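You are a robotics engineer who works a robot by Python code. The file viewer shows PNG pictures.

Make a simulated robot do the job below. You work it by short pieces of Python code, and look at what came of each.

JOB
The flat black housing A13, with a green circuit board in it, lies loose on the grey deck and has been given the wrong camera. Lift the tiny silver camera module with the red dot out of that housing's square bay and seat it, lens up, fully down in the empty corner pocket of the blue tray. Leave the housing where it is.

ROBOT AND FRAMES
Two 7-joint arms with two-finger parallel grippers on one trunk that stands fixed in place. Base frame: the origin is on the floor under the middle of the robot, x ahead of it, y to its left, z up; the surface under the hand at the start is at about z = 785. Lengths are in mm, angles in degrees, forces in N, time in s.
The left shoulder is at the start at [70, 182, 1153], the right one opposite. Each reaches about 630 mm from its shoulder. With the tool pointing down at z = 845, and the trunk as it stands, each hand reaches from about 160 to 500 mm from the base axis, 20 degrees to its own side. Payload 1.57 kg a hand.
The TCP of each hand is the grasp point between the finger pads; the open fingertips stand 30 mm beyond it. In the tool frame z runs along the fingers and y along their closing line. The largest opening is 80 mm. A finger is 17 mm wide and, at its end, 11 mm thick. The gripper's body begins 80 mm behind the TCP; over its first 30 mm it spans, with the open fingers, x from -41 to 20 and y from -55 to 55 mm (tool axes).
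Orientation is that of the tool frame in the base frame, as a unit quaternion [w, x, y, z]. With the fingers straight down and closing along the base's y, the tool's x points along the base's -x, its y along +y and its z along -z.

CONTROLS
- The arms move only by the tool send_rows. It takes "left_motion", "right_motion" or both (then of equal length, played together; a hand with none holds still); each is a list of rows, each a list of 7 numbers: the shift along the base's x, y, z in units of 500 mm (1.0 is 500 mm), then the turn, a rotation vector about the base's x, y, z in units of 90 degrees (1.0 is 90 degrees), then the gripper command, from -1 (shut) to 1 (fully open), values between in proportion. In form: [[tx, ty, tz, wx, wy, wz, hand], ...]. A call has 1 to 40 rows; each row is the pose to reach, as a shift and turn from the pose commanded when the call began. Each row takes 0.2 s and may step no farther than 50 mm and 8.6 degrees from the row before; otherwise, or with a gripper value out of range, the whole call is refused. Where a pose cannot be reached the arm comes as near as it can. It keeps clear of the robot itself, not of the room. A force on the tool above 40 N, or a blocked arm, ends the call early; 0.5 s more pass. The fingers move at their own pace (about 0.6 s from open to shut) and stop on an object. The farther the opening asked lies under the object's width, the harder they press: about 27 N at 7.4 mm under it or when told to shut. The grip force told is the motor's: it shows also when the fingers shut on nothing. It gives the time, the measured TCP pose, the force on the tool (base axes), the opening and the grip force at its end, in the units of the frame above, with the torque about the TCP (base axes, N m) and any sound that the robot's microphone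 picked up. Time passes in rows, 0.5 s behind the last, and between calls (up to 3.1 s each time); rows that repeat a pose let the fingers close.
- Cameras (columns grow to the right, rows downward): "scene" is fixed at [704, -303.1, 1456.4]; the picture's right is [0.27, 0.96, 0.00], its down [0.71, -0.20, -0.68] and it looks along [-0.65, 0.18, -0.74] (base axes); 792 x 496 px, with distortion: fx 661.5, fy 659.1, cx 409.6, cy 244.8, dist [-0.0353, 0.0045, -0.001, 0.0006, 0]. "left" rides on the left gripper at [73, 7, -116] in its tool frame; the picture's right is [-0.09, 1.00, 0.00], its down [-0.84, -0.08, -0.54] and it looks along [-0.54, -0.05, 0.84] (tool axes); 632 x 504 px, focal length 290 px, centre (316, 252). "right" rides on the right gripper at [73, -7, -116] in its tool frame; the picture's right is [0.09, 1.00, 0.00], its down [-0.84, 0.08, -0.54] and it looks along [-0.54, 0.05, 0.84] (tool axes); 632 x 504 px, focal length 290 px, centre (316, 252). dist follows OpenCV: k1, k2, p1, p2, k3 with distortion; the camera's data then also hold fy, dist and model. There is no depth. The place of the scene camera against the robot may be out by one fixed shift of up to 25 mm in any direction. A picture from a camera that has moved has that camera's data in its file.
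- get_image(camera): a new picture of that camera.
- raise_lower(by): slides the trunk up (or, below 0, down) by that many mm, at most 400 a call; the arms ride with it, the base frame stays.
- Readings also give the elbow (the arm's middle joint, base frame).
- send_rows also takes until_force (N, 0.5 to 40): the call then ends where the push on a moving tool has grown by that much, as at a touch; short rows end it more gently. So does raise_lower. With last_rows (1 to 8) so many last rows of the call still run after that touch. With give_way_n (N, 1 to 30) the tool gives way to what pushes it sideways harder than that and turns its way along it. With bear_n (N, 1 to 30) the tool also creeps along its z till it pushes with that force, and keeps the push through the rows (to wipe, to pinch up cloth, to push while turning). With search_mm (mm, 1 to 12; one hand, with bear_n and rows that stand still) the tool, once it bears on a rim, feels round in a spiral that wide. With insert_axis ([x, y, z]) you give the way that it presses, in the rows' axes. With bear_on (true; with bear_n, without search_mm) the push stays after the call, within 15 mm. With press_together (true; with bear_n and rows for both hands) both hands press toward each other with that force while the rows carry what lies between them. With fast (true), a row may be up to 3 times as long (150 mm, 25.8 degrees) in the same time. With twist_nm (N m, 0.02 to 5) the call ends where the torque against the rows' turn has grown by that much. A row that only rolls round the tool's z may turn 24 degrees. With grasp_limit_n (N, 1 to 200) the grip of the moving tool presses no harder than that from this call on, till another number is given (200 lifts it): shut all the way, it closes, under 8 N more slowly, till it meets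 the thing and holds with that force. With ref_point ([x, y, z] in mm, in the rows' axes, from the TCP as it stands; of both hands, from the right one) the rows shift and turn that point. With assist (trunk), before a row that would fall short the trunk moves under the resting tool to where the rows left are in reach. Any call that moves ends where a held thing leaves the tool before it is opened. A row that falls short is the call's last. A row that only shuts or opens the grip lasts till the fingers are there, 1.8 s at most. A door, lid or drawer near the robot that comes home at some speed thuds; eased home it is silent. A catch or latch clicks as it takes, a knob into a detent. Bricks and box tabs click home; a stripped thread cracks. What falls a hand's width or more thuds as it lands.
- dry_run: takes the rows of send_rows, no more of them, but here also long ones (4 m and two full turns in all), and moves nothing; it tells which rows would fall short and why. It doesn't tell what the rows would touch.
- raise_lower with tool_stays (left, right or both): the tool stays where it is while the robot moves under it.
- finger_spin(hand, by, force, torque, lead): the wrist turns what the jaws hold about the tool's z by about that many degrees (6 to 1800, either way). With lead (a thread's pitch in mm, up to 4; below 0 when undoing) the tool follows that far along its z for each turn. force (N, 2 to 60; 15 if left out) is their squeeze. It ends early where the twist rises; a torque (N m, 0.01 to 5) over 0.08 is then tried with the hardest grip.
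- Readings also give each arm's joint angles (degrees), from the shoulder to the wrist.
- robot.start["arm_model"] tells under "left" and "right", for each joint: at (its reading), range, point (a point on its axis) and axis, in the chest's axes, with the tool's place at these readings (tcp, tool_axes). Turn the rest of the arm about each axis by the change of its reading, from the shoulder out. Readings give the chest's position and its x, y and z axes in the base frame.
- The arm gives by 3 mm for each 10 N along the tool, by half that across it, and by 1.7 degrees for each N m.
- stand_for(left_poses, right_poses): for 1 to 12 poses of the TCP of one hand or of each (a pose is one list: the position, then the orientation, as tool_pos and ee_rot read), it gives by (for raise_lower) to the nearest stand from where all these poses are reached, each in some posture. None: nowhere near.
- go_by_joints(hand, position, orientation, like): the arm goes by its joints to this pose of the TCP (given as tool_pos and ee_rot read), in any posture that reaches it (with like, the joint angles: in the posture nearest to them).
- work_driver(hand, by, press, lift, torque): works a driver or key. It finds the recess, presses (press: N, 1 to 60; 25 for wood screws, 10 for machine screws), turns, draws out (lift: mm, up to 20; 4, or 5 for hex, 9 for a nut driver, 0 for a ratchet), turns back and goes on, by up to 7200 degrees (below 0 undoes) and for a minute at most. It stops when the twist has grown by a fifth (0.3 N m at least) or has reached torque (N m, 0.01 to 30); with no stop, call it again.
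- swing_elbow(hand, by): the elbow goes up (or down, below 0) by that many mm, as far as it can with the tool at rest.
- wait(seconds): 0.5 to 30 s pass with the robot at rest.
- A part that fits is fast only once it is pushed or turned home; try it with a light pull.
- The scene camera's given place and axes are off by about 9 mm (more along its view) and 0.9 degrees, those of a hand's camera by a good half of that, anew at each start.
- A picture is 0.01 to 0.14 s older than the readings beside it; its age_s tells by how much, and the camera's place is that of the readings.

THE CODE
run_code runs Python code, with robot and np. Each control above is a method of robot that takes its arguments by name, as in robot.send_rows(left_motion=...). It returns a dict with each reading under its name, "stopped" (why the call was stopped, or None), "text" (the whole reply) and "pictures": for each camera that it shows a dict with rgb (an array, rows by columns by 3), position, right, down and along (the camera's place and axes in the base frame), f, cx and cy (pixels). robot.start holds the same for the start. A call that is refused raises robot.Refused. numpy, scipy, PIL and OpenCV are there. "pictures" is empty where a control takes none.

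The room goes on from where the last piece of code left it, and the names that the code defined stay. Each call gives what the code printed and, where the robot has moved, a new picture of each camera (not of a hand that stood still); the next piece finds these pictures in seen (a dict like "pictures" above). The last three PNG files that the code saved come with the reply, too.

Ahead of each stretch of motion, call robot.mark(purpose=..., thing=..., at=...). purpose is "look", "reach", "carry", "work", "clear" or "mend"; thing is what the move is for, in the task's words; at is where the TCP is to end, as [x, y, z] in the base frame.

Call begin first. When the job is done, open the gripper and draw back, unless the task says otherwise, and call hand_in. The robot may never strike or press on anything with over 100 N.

Request:
begin()

```text
The code runs in /workdir/runs/start0.
time_s: 0.0
left_tool_pos: [329.0, -10.3, 1014.7]
left_ee_rot: [-0.001, -0.002, 1.0, 0.001]
left_wrist_force: [0.5, -0.9, 0.2]
left_ft_torque: [0.01, 0.01, 0.04]
left_opening: 80.1
left_finger_force: 0.0
left_joint angles: [100.2, 7.2, -83.6, 90.4, 100.3, -97.5, 84.5]
left_elbow: [286.9, 186.1, 1190.8]
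right_tool_pos: [242.2, -276.8, 1026.1]
right_ee_rot: [0.0, 0.0, 1.0, 0.0]
right_wrist_force: [-1.3, -1.4, 0.1]
right_ft_torque: [0.0, 0.05, 0.0]
right_opening: 80.3
right_finger_force: 0.1
right_joint angles: [46.7, 84.2, -17.4, 132.6, -72.2, 114.1, -130.4]
right_elbow: [104.0, -399.5, 1145.3]
trunk travel left (down, up): [-790.0, 150.0]
chest position: [2.3, -1.2, 1153.5]
chest axes: [[1.0, 0.0002, -0.0021], [-0.0002, 1.0, 0.0016], [0.0021, -0.0016, 1.0]]
at 0 s; pictures: scene, right, left
```

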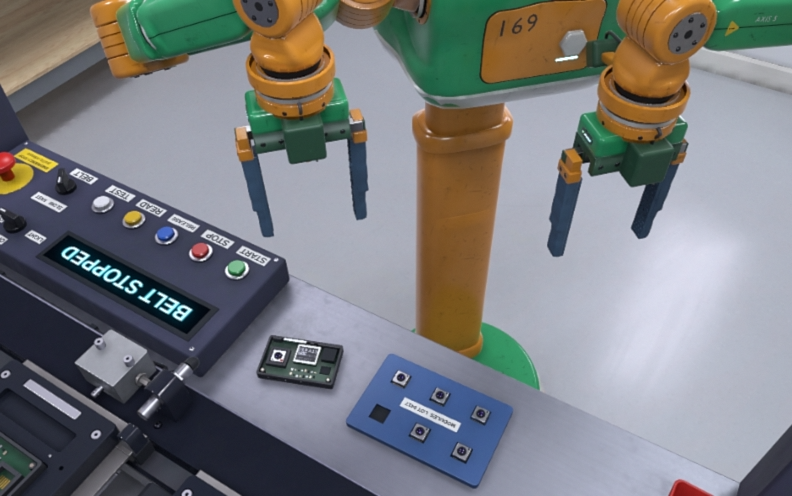

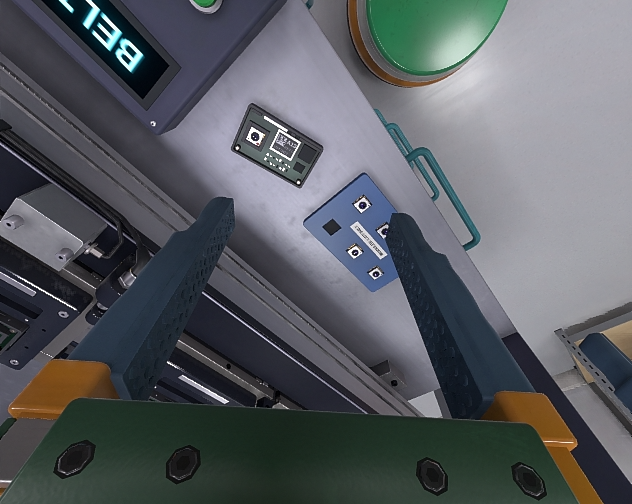

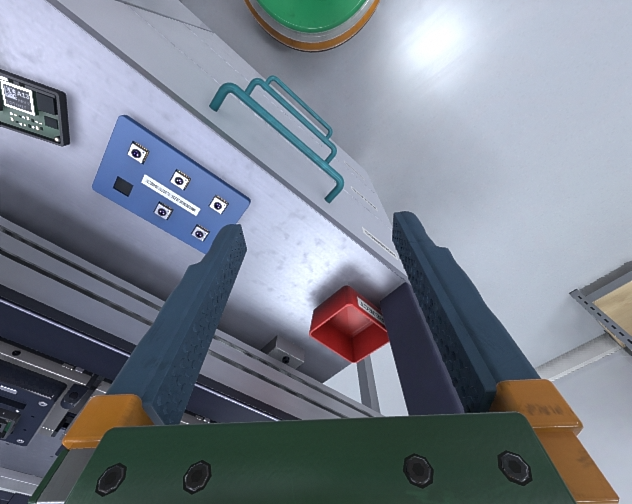

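```python
import cv2, json
from PIL import Image
S=robot.start
print(S.keys())
P=S['pictures']
for k,v in P.items():
    print(k,{a:(b if a!='rgb' else b.shape) for a,b in v.items()})
print(S['arm_model'])
def crop(p,x0,y0,x1,y1,s,name):
    im=Image.fromarray(p['rgb'][y0:y1,x0:x1].astype(np.uint8)).resize(((x1-x0)*s,(y1-y0)*s),Image.BICUBIC)
    im.save(name)
crop(P['scene'],240,320,530,496,4,'a.png')
crop(P['right'],220,90,420,300,5,'b.png')
crop(P['left'],0,60,260,260,4,'c.png')
```

```text
dict_keys(['stopped', 'text', 'time_s', 'left_tool_pos', 'left_ee_rot', 'left_wrist_force', 'left_ft_torque', 'left_opening', 'left_finger_force', 'left_joint angles', 'left_elbow', 'right_tool_pos', 'right_ee_rot', 'right_wrist_force', 'right_ft_torque', 'right_opening', 'right_finger_force', 'right_joint angles', 'right_elbow', 'trunk travel left (down, up)', 'chest position', 'chest axes', 'pictures', 'arm_model'])
scene {'position': array([ 704. , -303.1, 1456.4]), 'right': array([0.2711, 0.9626, 0.    ]), 'down': array([ 0.7081, -0.1994, -0.6773]), 'along': array([-0.652 ,  0.1836, -0.7357]), 'f': 661.5, 'cx': 409.6, 'cy': 244.8, 'fy': 659.1, 'dist': array([-0.0353,  0.0045, -0.001 ,  0.0006,  0.    ]), 'model': 'radial', 'age_s': 0.122, 'rgb': (496, 792, 3)}
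right {'position': array([ 168.7, -283.5, 1143.1]), 'right': array([-9.350e-02,  9.956e-01, -2.000e-04]), 'down': array([0.8376, 0.0787, 0.5406]), 'along': array([ 0.5382,  0.0503, -0.8413]), 'f': 290.5, 'cx': 316.0, 'cy': 252.0, 'age_s': 0.03, 'rgb': (504, 632, 3)}
left {'position': array([ 255.6,   -3.5, 1130.6]), 'right': array([0.0899, 0.9959, 0.0011]), 'down': array([ 0.8384, -0.0763,  0.5396]), 'along': array([ 0.5375, -0.0476, -0.8419]), 'f': 290.5, 'cx': 316.0, 'cy': 252.0, 'age_s': 0.039, 'rgb': (504, 632, 3)}
{'left': {'at': [100.17, 7.25, -83.56, 90.38, 100.26, -97.53, 84.49], 'range': [[-66.0, 170.0], [-23.0, 147.0], [-147.0, 147.0], [2.0, 144.0], [-164.0, 164.0], [-115.0, 115.0], [-172.0, 172.0]], 'point': [[67.6, 131.7, -0.3], [67.6, 183.9, -0.4], [131.5, 192.2, 11.2], [283.1, 189.5, 41.3], [311.2, 128.5, 53.9], [324.5, -6.7, 72.1], [324.6, -6.8, 17.1]], 'axis': [[0.0, -1.0, 0.0016], [-0.1786, 0.0016, 0.9839], [-0.9761, -0.1265, -0.177], [0.1914, -0.1129, -0.975], [-0.0968, 0.9864, -0.1332], [-0.9952, -0.0979, -0.0014], [-0.0017, 0.002, 1.0]], 'slides': [False, False, False, False, False, False, False], 'tcp': [324.8, -7.1, -137.9], 'tool_axes': [[-1.0, -0.0018, -0.0016], [-0.0018, 1.0, -0.002], [0.0017, -0.002, -1.0]]}, 'right': {'at': [46.69, 84.17, -17.35, 132.57, -72.16, 114.14, -130.41], 'range': [[-66.0, 170.0], [-23.0, 147.0], [-147.0, 147.0], [2.0, 144.0], [-164.0, 164.0], [-115.0, 115.0], [-172.0, 172.0]], 'point': [[67.6, -127.9, 0.2], [67.6, -180.1, 0.2], [72.4, -245.3, -4.2], [103.2, -396.7, -3.6], [155.7, -367.8, 29.2], [236.6, -272.4, 85.2], [236.8, -272.5, 30.2]], 'axis': [[0.0, -1.0, 0.0016], [-0.6844, -0.0012, -0.7291], [0.0741, -0.9949, -0.0679], [-0.4882, -0.0956, 0.8675], [0.5903, 0.6959, 0.4089], [-0.7614, 0.6482, -0.0039], [0.003, -0.0025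, -1.0]], 'slides': [False, False, False, False, False, False, False], 'tcp': [237.3, -272.9, -124.8], 'tool_axes': [[-1.0, -0.0001, -0.003], [-0.0001, 1.0, -0.0025], [0.003, -0.0025, -1.0]]}}
at 0 s; pictures: a.png, b.png, c.png
```

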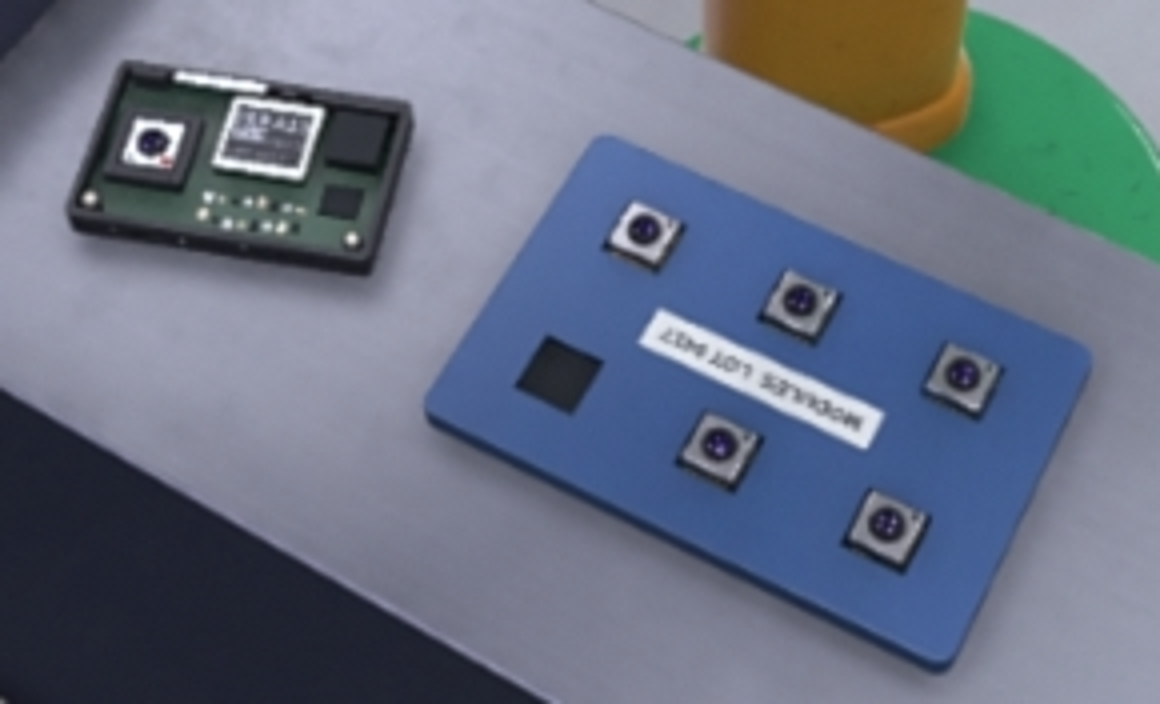

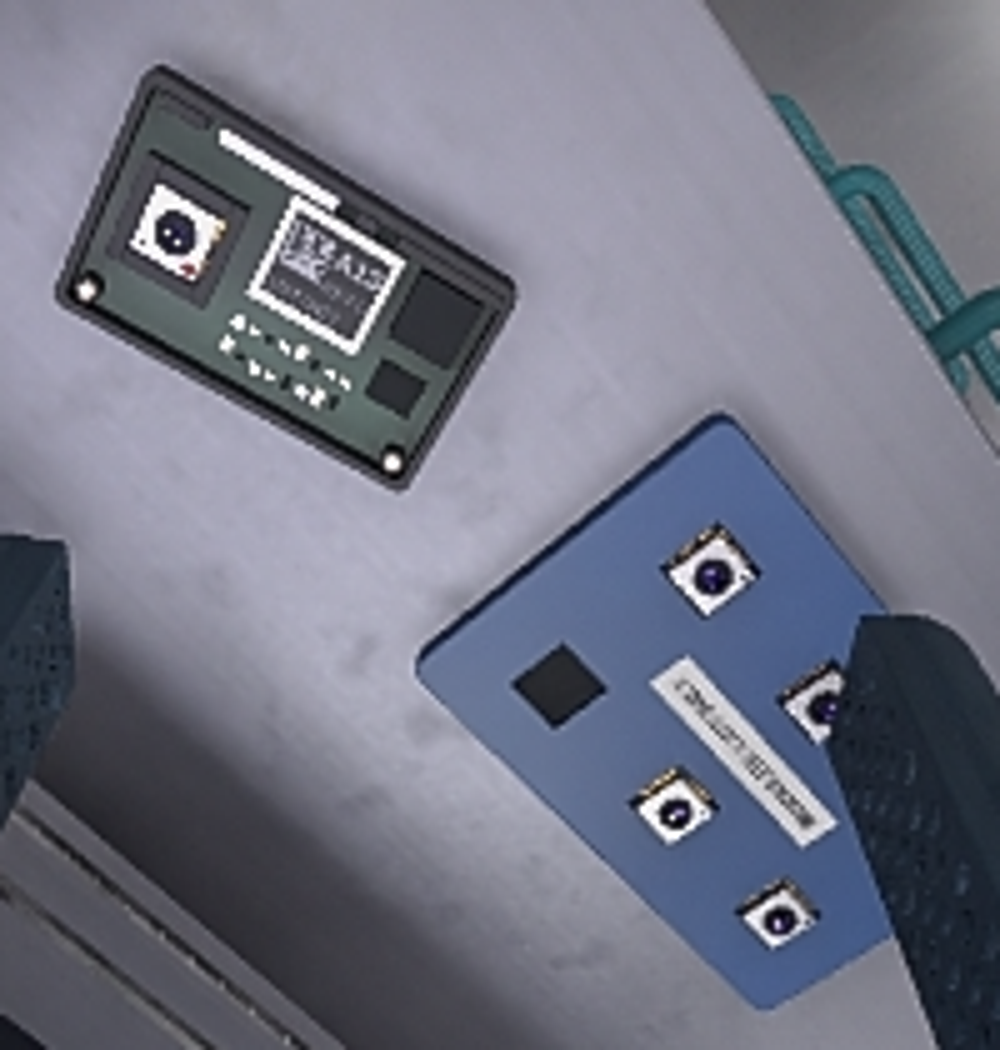

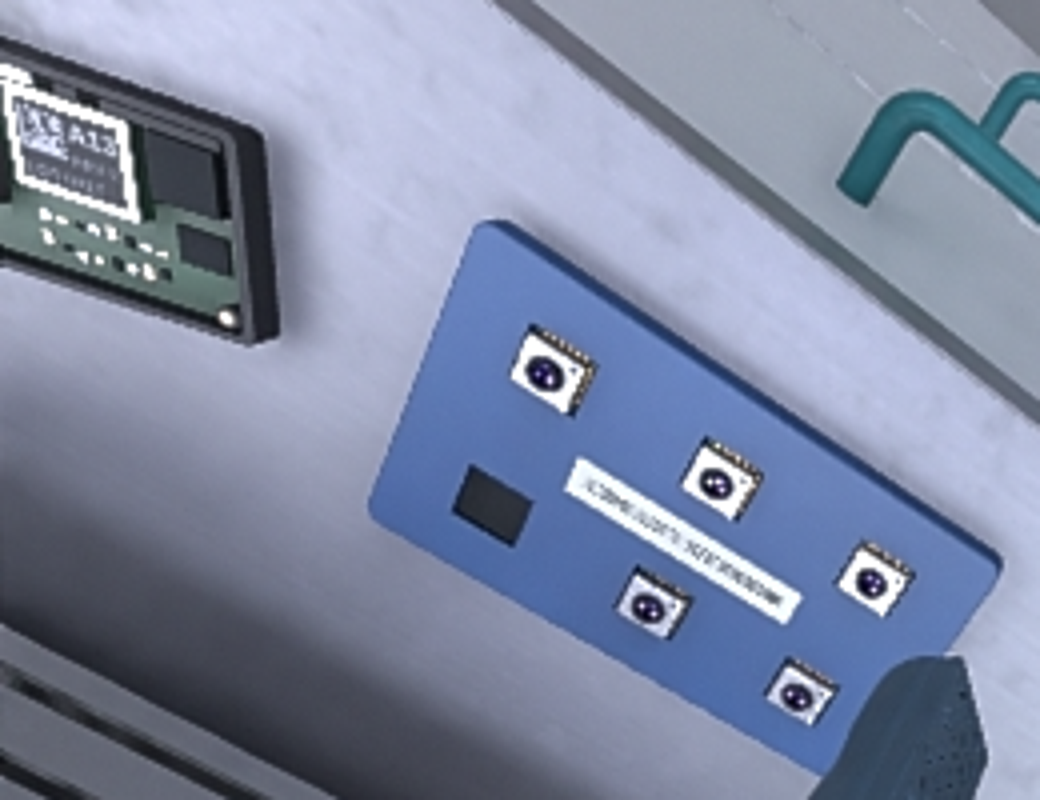

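```python
from scipy.spatial.transform import Rotation as Rot
from scipy.optimize import least_squares
def ray(p,u,v):
    if 'dist' in p:
        K=np.array([[p['f'],0,p['cx']],[0,p['fy'],p['cy']],[0,0,1]])
        x,y=cv2.undistortPoints(np.array([[[u,v]]],float),K,np.array(p['dist']))[0,0]
    else:
        x,y=(u-p['cx'])/p['f'],(v-p['cy'])/p['f']
    d=p['along']+x*p['right']+y*p['down']
    return np.array(p['position'],float),d/np.linalg.norm(d)
def onz(p,u,v,z):
    o,d=ray(p,u,v); return o+d*(z-o[2])/d[2]
def proj(p,X):
    X=np.atleast_2d(X)-p['position']
    x=X@p['right']/(X@p['along']); y=X@p['down']/(X@p['along'])
    if 'dist' in p:
        k1,k2,p1,p2,k3=p['dist']; r2=x*x+y*y; k=1+k1*r2+k2*r2*r2+k3*r2**3
        x,y=x*k+2*p1*x*y+p2*(r2+2*x*x),y*k+p1*(r2+2*y*y)+2*p2*x*y
        return np.c_[p['cx']+p['f']*x,p['cy']+p['fy']*y]
    return np.c_[p['cx']+p['f']*x,p['cy']+p['f']*y]
def tri(obs):
    A=np.zeros((3,3));b=np.zeros(3);R=[]
    for p,u,v in obs:
        o,d=ray(p,u,v);M=np.eye(3)-np.outer(d,d);A+=M;b+=M@o;R.append((o,M))
    X=np.linalg.solve(A,b)
    return X,[round(float(np.linalg.norm(M@(X-o))),1) for o,M in R]
# crop px -> image px
sa=lambda x,y:(P['scene'],240+(x+.5)/4-.5,320+(y+.5)/4-.5)
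sb=lambda x,y:(P['right'],220+(x+.5)/5-.5,90+(y+.5)/5-.5)
sc=lambda x,y:(P['left'],0+(x+.5)/4-.5,60+(y+.5)/4-.5)
pts={'lens':[sa(152,143),sb(176,234)],
'pocket':[sa(559,374),sb(560,686),sc(492,505)],
'm1':[sa(645,230),sb(712,577),sc(545,375)],
'm4':[sa(719,445),sb(675,814),sc(648,608)],
'm5':[sa(887,523),sb(779,921),sc(796,696)],
'screw':[sa(352,239),sb(393,462),sc(228,318)],
'screwL':[sa(90,199),sb(87,289)]}
np.set_printoptions(precision=2,suppress=True)
for k,o in pts.items():
    print(k,tri(o), tri(o[1:]) if len(o)>2 else '')
    print('   ',[onz(*a,790) for a in o])
```

```text
lens (array([ 243.87, -341.59,  792.25]), [5.2, 5.2]) 
    [array([ 243.59, -336.53,  790.  ]), array([ 243.77, -347.26,  790.  ])]
pocket (array([ 352.57, -242.55,  794.98]), [3.7, 4.1, 2.9]) (array([ 353.8 , -245.6 ,  791.48]), [2.5, 2.5])
    [array([ 349.98, -238.34,  790.  ]), array([ 351.78, -244.96,  790.  ]), array([ 356.78, -248.04,  790.  ])]
m1 (array([ 316.51, -208.28,  798.23]), [3.8, 4.2, 3.4]) (array([ 317.05, -210.97,  795.47]), [3.0, 3.0])
    [array([ 311.83, -203.18,  790.  ]), array([ 316.16, -209.28,  790.  ]), array([ 321.05, -215.74,  790.  ])]
m4 (array([ 387.46, -206.16,  799.53]), [3.1, 3.7, 2.8]) (array([ 388.92, -208.44,  796.4 ]), [2.5, 2.5])
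    [array([ 382.62, -201.57,  790.  ]), array([ 390.05, -206.75,  790.  ]), array([ 394.15, -213.7 ,  790.  ])]
m5 (array([ 421.44, -169.72,  800.34]), [2.7, 3.5, 2.8]) (array([ 423.09, -171.46,  797.41]), [2.6, 2.6])
    [array([ 416.57, -164.8 ,  790.  ]), array([ 425.3 , -168.95,  790.  ]), array([ 429.75, -176.49,  790.  ])]
screw (array([ 294.65, -290.37,  795.42]), [4.8, 5.0, 3.1]) (array([ 295.5 , -294.95,  790.79]), [2.7, 2.7])
    [array([ 291.92, -285.46,  790.  ]), array([ 293.03, -294.28,  790.  ]), array([ 298.14, -297.05,  790.  ])]
screwL (array([ 258.07, -362.1 ,  792.41]), [5.6, 5.6]) 
    [array([ 258.1 , -356.83,  790.  ]), array([ 258.02, -368.3 ,  790.  ])]
at 0 s; pictures: none, as the robot has not moved
```

```python
def ortho(p,c,z,half,s=8,ang=0):
    # picture right = +y (rotated by ang), down = +x
    n=int(2*half*s); g=(np.arange(n)+.5)/s-half
    V,U=np.meshgrid(g,g,indexing='ij')
    a=np.radians(ang); ex=np.array([np.cos(a),np.sin(a)]); ey=np.array([-np.sin(a),np.cos(a)])
    XY=np.array(c[:2])+V[...,None]*ex+U[...,None]*ey
    X=np.c_[XY.reshape(-1,2),np.full(n*n,z)]
    uv=proj(p,X).reshape(n,n,2).astype(np.float32)
    return cv2.remap(np.ascontiguousarray(p['rgb']).astype(np.uint8),uv[...,0],uv[...,1],cv2.INTER_CUBIC)
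Image.fromarray(np.hstack([ortho(P['right'],[262,-325],792,60,6),ortho(P['scene'],[262,-315],792,60,6)])).save('a.png')
Image.fromarray(np.hstack([ortho(P['right'],[370,-190],791,100,3),ortho(P['scene'],[370,-185],791,100,3),ortho(P['left'],[370,-190],791,100,3)])).save('b.png')
crop(P['right'],130,170,500,430,4,'c.png')
```

```text
at 0 s; pictures: a.png, b.png, c.png
```

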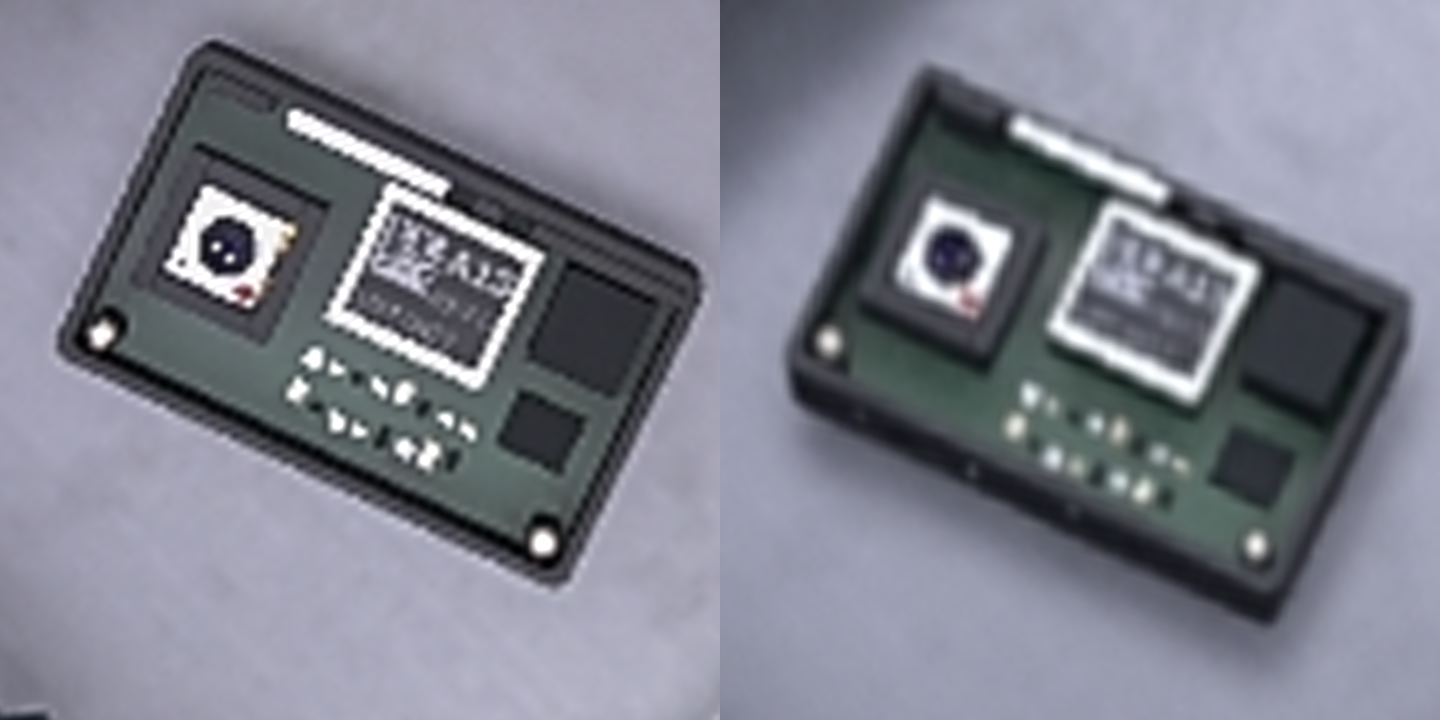

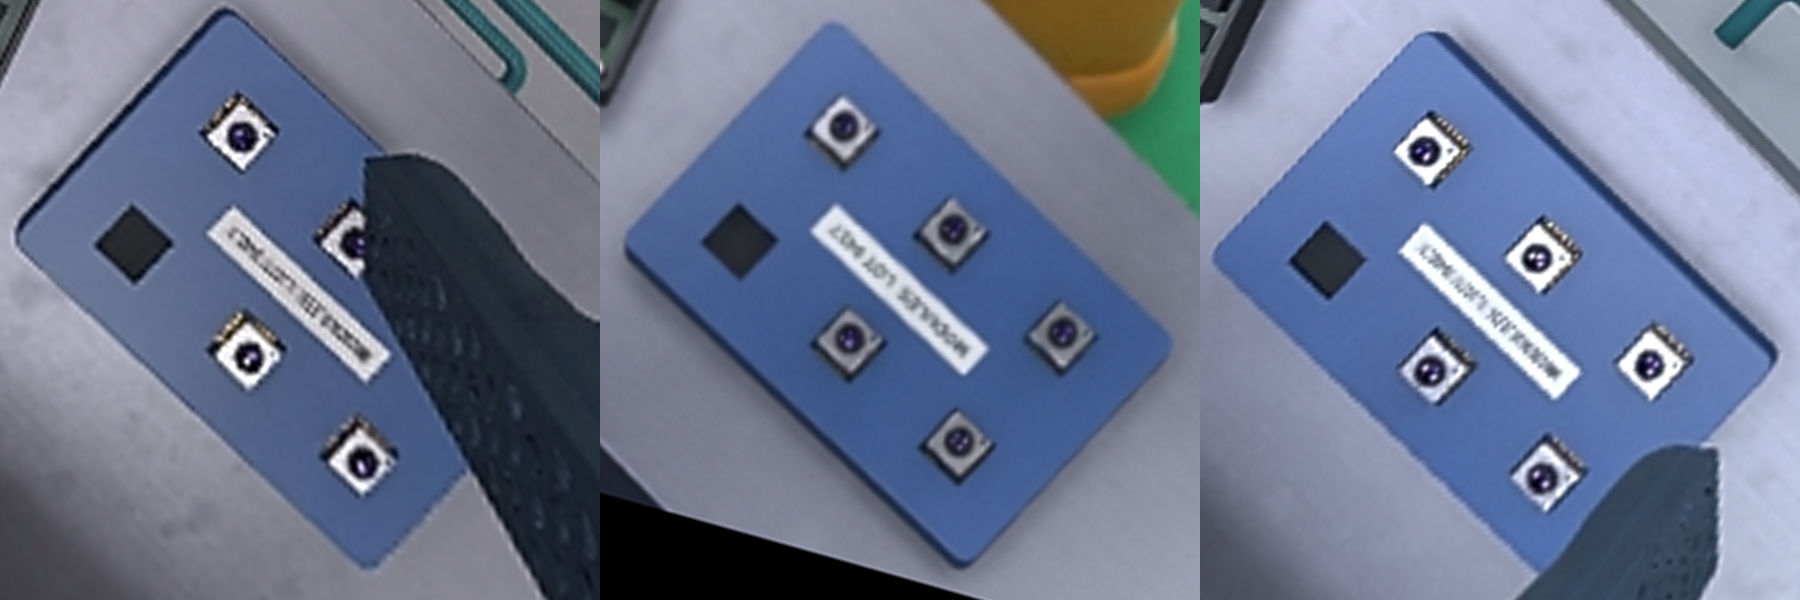

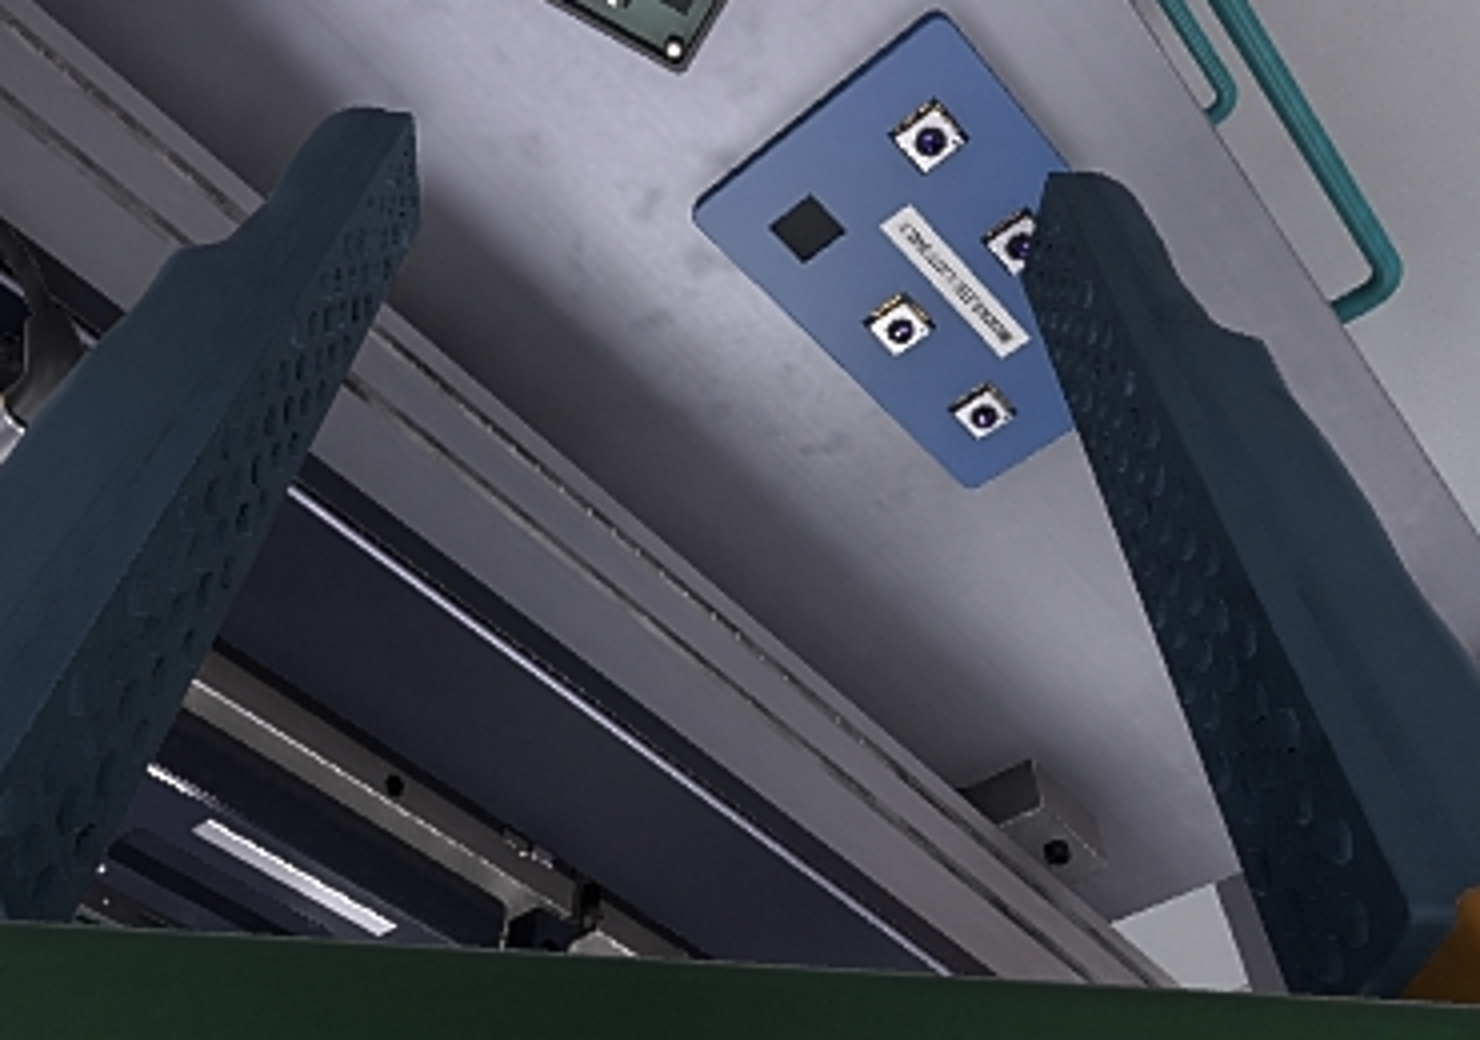

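```python
def q2R(q): return Rot.from_quat([q[1],q[2],q[3],q[0]]).as_matrix()
def R2q(R):
    q=Rot.from_matrix(R).as_quat(); return [q[3],q[0],q[1],q[2]]
R0=q2R(S['right_ee_rot']); T0=np.array(S['right_tool_pos'])
p=P['right']
print('cam in tool',R0.T@(p['position']-T0),R0.T@p['right'],R0.T@p['down'],R0.T@p['along'])
def overlay(p,lines,box,s,name,col=(255,255,0)):
    x0,y0,x1,y1=box
    im=np.array(Image.fromarray(p['rgb'][y0:y1,x0:x1].astype(np.uint8)).resize(((x1-x0)*s,(y1-y0)*s),Image.BICUBIC))
    im=(255*(im/255.)**0.7).astype(np.uint8)
    for L in lines:
        uv=(proj(p,np.array(L))-[x0,y0]+.5)*s-.5
        cv2.polylines(im,[np.round(uv).astype(np.int32)],False,col,1,cv2.LINE_AA)
    Image.fromarray(im).save(name)
L=[]
for sg in(-1,1):
    L.append([T0+R0@np.array(v) for v in [(8.5,sg*40,-70),(8.5,sg*40,30),(-8.5,sg*40,30),(-8.5,sg*40,-70)]])
    L.append([T0+R0@np.array(v) for v in [(8.5,sg*40,30),(8.5,sg*51,30)]])
overlay(p,L,(90,170,530,430),4,'a.png')
def Rz(a): return Rot.from_euler('z',a,degrees=True).as_matrix()
Rd=np.diag([-1.,1,-1])
print(robot.stand_for(right_poses=[[244,-346,822]+R2q(Rz(-26)@Rd),[352,-245,822]+R2q(Rz(-44)@Rd),[244,-346,900]+R2q(Rz(-26)@Rd)])['text'])
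r=robot.dry_run(right_motion=[[2/500,-69/500,-126/500,0,0,-26/90,0],[2/500,-69/500,-204/500,0,0,-26/90,0],[2/500,-69/500,-170/500,0,0,-26/90,0],[110/500,32/500,-170/500,0,0,-44/90,0],[110/500,32/500,-206/500,0,0,-44/90,0]])
print(r['text'])
crop(P['scene'],220,90,390,250,6,'b.png')
```

```text
cam in tool [  73.5   -6.7 -117. ] [0.09 1.   0.  ] [-0.84  0.08 -0.54] [-0.54  0.05  0.84]
by: 0.0
every row is in reach
at 0 s; pictures: scene, a.png, b.png
```

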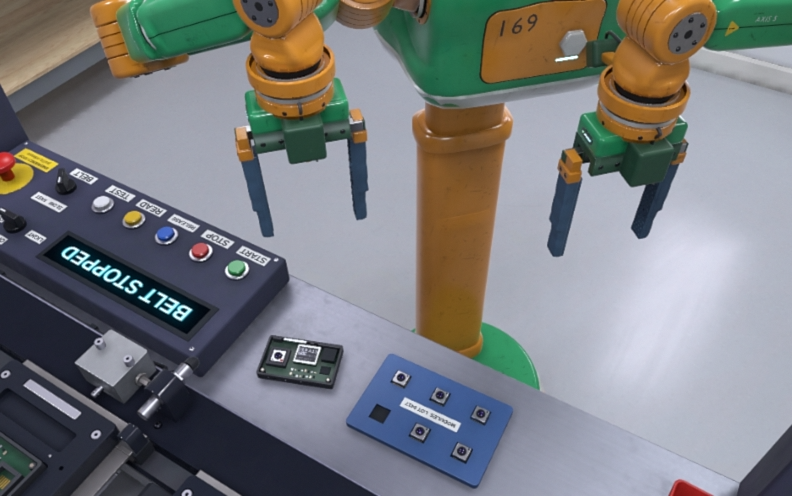

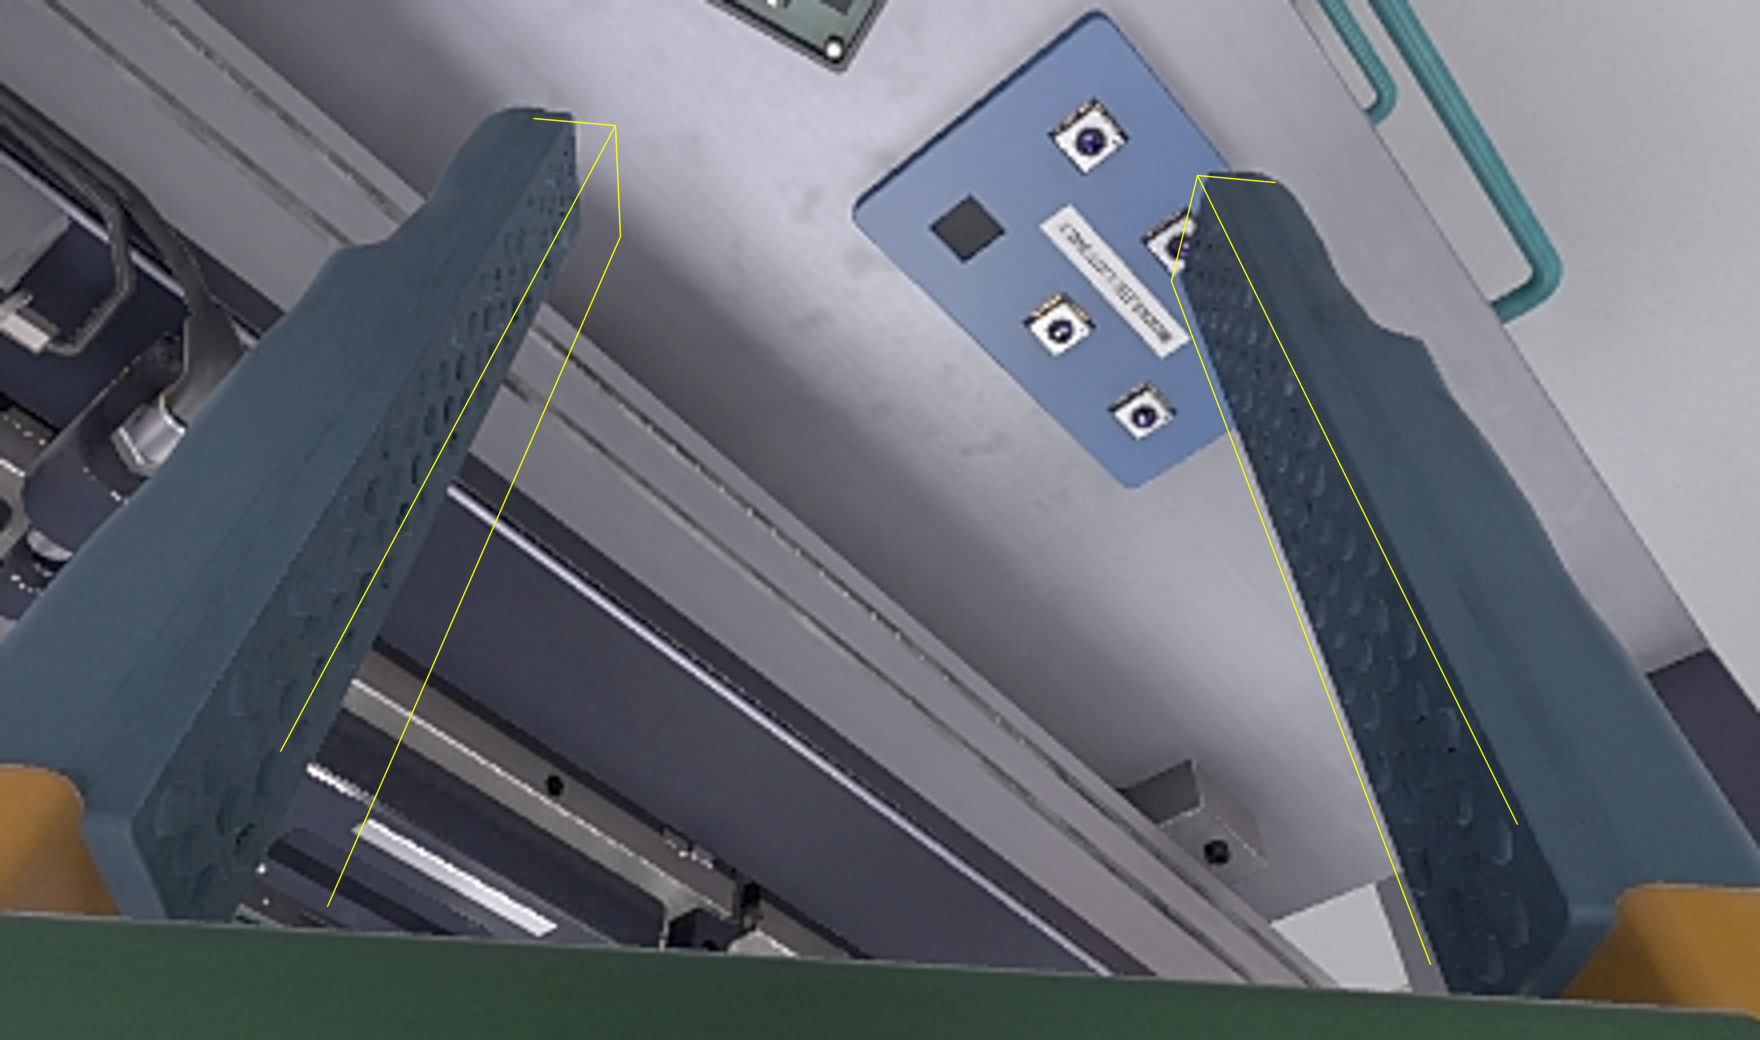

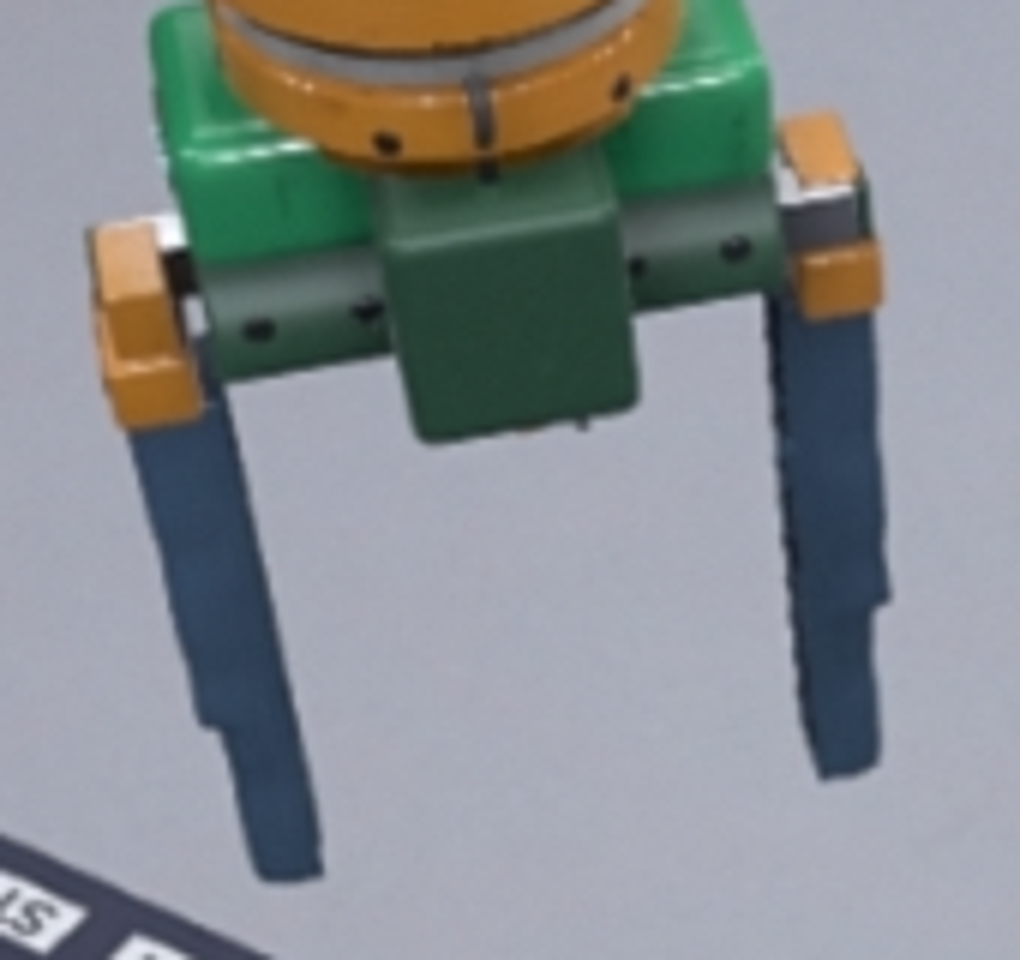

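```python
cmd={'p':T0.copy(),'yaw':0.0,'g':1.0}
views=[dict(p=P['right'],T=T0,R=R0,op=S['right_opening'],sc=P['scene'])]
def move(pos,yaw=None,op=None,n=8,ease=True,**kw):
    pos=np.array(pos,float); yaw=cmd['yaw'] if yaw is None else yaw
    g=cmd['g'] if op is None else op/40-1
    rows=[]
    for i in range(1,n+1):
        t=i/n; s=t*t*(3-2*t) if ease else t
        rows.append(list((pos-cmd['p'])*s/500)+[0,0,(yaw-cmd['yaw'])*s/90,cmd['g']+(g-cmd['g'])*t])
    r=robot.send_rows(right_motion=[[float(x) for x in w] for w in rows],**kw)
    cmd.update(p=pos,yaw=yaw,g=g); print(r['text']); return r
def snap(r):
    p=robot.get_image(camera='right')['pictures']['right']; s=robot.get_image(camera='scene')['pictures']['scene']
    views.append(dict(p=p,T=np.array(r['right_tool_pos']),R=q2R(r['right_ee_rot']),op=r['right_opening'],sc=s)); return p
robot.mark(purpose='reach',thing='camera module with the red dot',at=[244,-344,890])
r=move([244,-344,890],-26,28,n=9)
p=snap(r)
Image.fromarray(ortho(p,[250,-335],793,45,12,-26)).save('a.png')
```

```text
time_s: 2.3
left_tool_pos: [329.5, -10.0, 1014.6]
left_ee_rot: [-0.002, -0.002, 1.0, 0.001]
left_wrist_force: [-0.2, 0.8, 0.1]
left_ft_torque: [-0.04, 0.02, -0.02]
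left_opening: 80.1
left_finger_force: 0.1
left_joint angles: [100.1, 7.3, -83.6, 90.2, 100.3, -97.6, 84.3]
left_elbow: [286.9, 186.1, 1190.8]
right_tool_pos: [241.7, -344.1, 890.7]
right_ee_rot: [-0.002, 0.226, 0.974, 0.001]
right_wrist_force: [0.4, 0.7, -0.3]
right_ft_torque: [0.05, 0.03, 0.01]
right_opening: 27.6
right_finger_force: 0.1
right_joint angles: [28.3, 103.1, -51.6, 123.1, -92.4, 65.0, -128.9]
right_elbow: [64.9, -400.8, 1187.4]
right joints allow a turn about the tool's z of: [300.0, -40.0]
trunk travel left (down, up): [-790.0, 150.0]
chest position: [2.2, -1.4, 1153.5]
chest axes: [[1.0, 0.0, -0.002], [0.0, 1.0, 0.0018], [0.002, -0.0018, 1.0]]
at 2 s; pictures: scene, right, a.png
```

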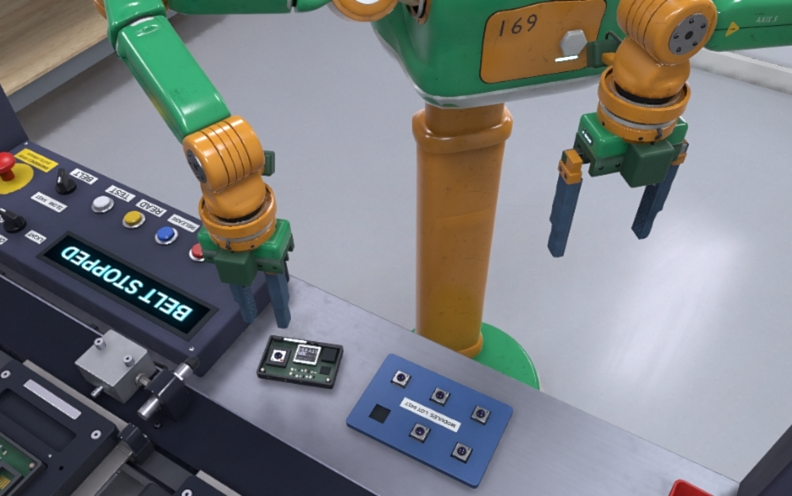

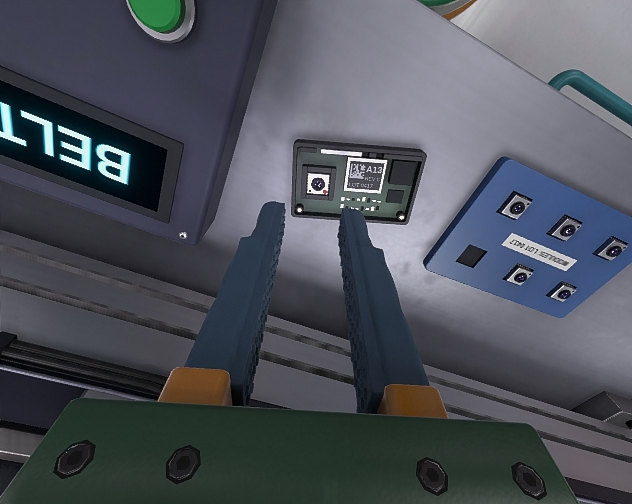

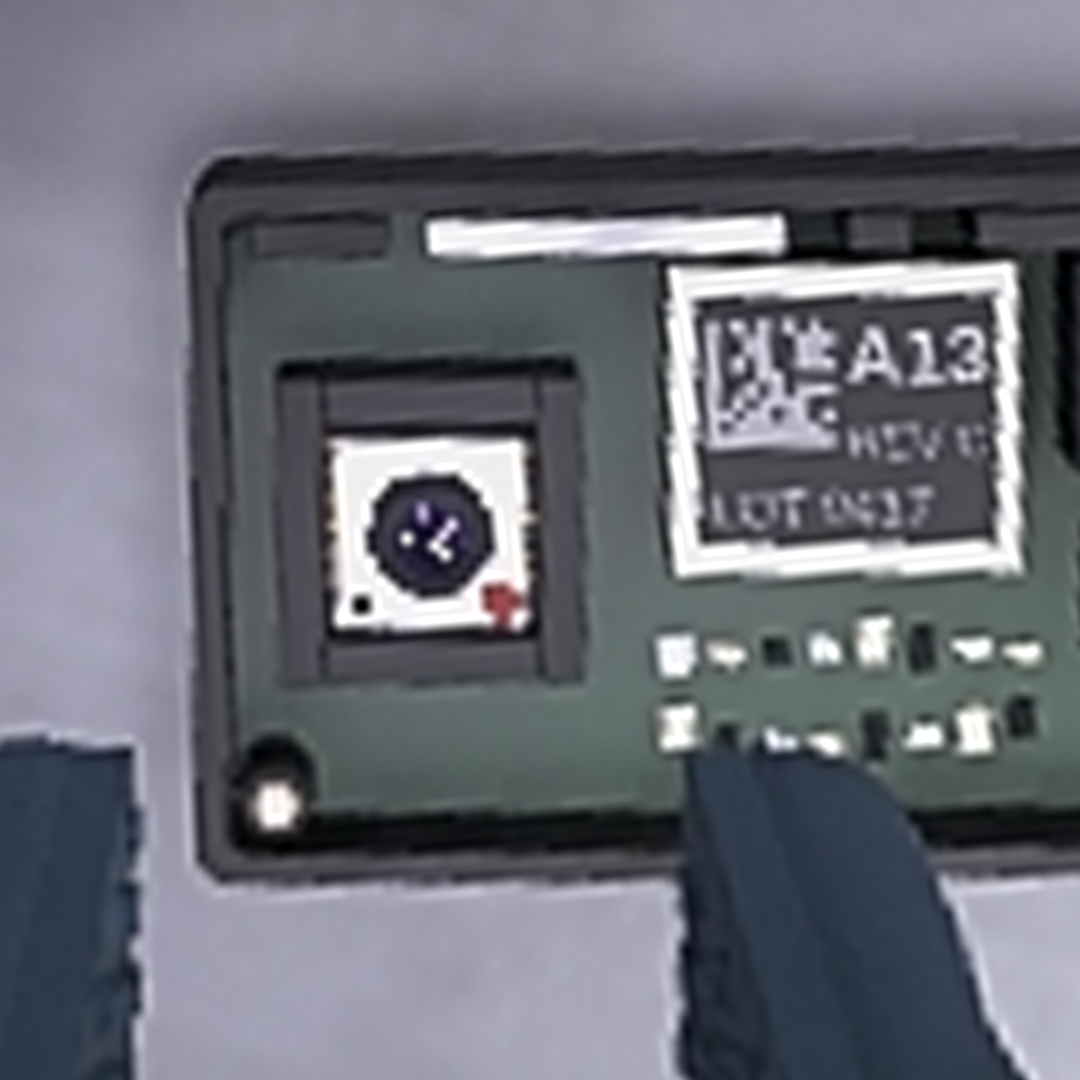

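```python
g=robot.get_image(camera='right'); print(g['text']); print({k:v for k,v in g['pictures']['right'].items() if k!='rgb'})
print({k:v for k,v in views[1]['p'].items() if k!='rgb'})
def zoom(p,box,s,gam=0.75,grid=5):
    x0,y0,x1,y1=box
    im=np.array(Image.fromarray(np.clip(p['rgb'][y0:y1,x0:x1],0,255).astype(np.uint8)).resize(((x1-x0)*s,(y1-y0)*s),Image.BICUBIC))
    return (255*(im/255.)**gam).astype(np.uint8)
Image.fromarray(zoom(p,(250,130,440,250),8)).save('a.png')
Image.fromarray(zoom(p,(415,145,632,325),7)).save('b.png')
acc=np.mean([robot.get_image(camera='scene')['pictures']['scene']['rgb'].astype(float) for i in range(6)],0)
sc1=dict(views[1]['sc']); sc1['rgb']=acc
Image.fromarray(zoom(sc1,(225,290,355,400),10,0.6)).save('c.png')
```

```text
taken
{'position': array([ 174.6, -317.1, 1008.2]), 'right': array([ 0.36,  0.93, -0.  ]), 'down': array([ 0.79, -0.3 ,  0.54]), 'along': array([ 0.5 , -0.19, -0.84]), 'f': 290.5, 'cx': 316.0, 'cy': 252.0, 'age_s': 0.027}
{'position': array([ 174.6, -317.1, 1008.2]), 'right': array([ 0.36,  0.93, -0.  ]), 'down': array([ 0.79, -0.3 ,  0.54]), 'along': array([ 0.5 , -0.19, -0.84]), 'f': 290.5, 'cx': 316.0, 'cy': 252.0, 'age_s': 0.027}
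at 2 s; pictures: a.png, b.png, c.png
```

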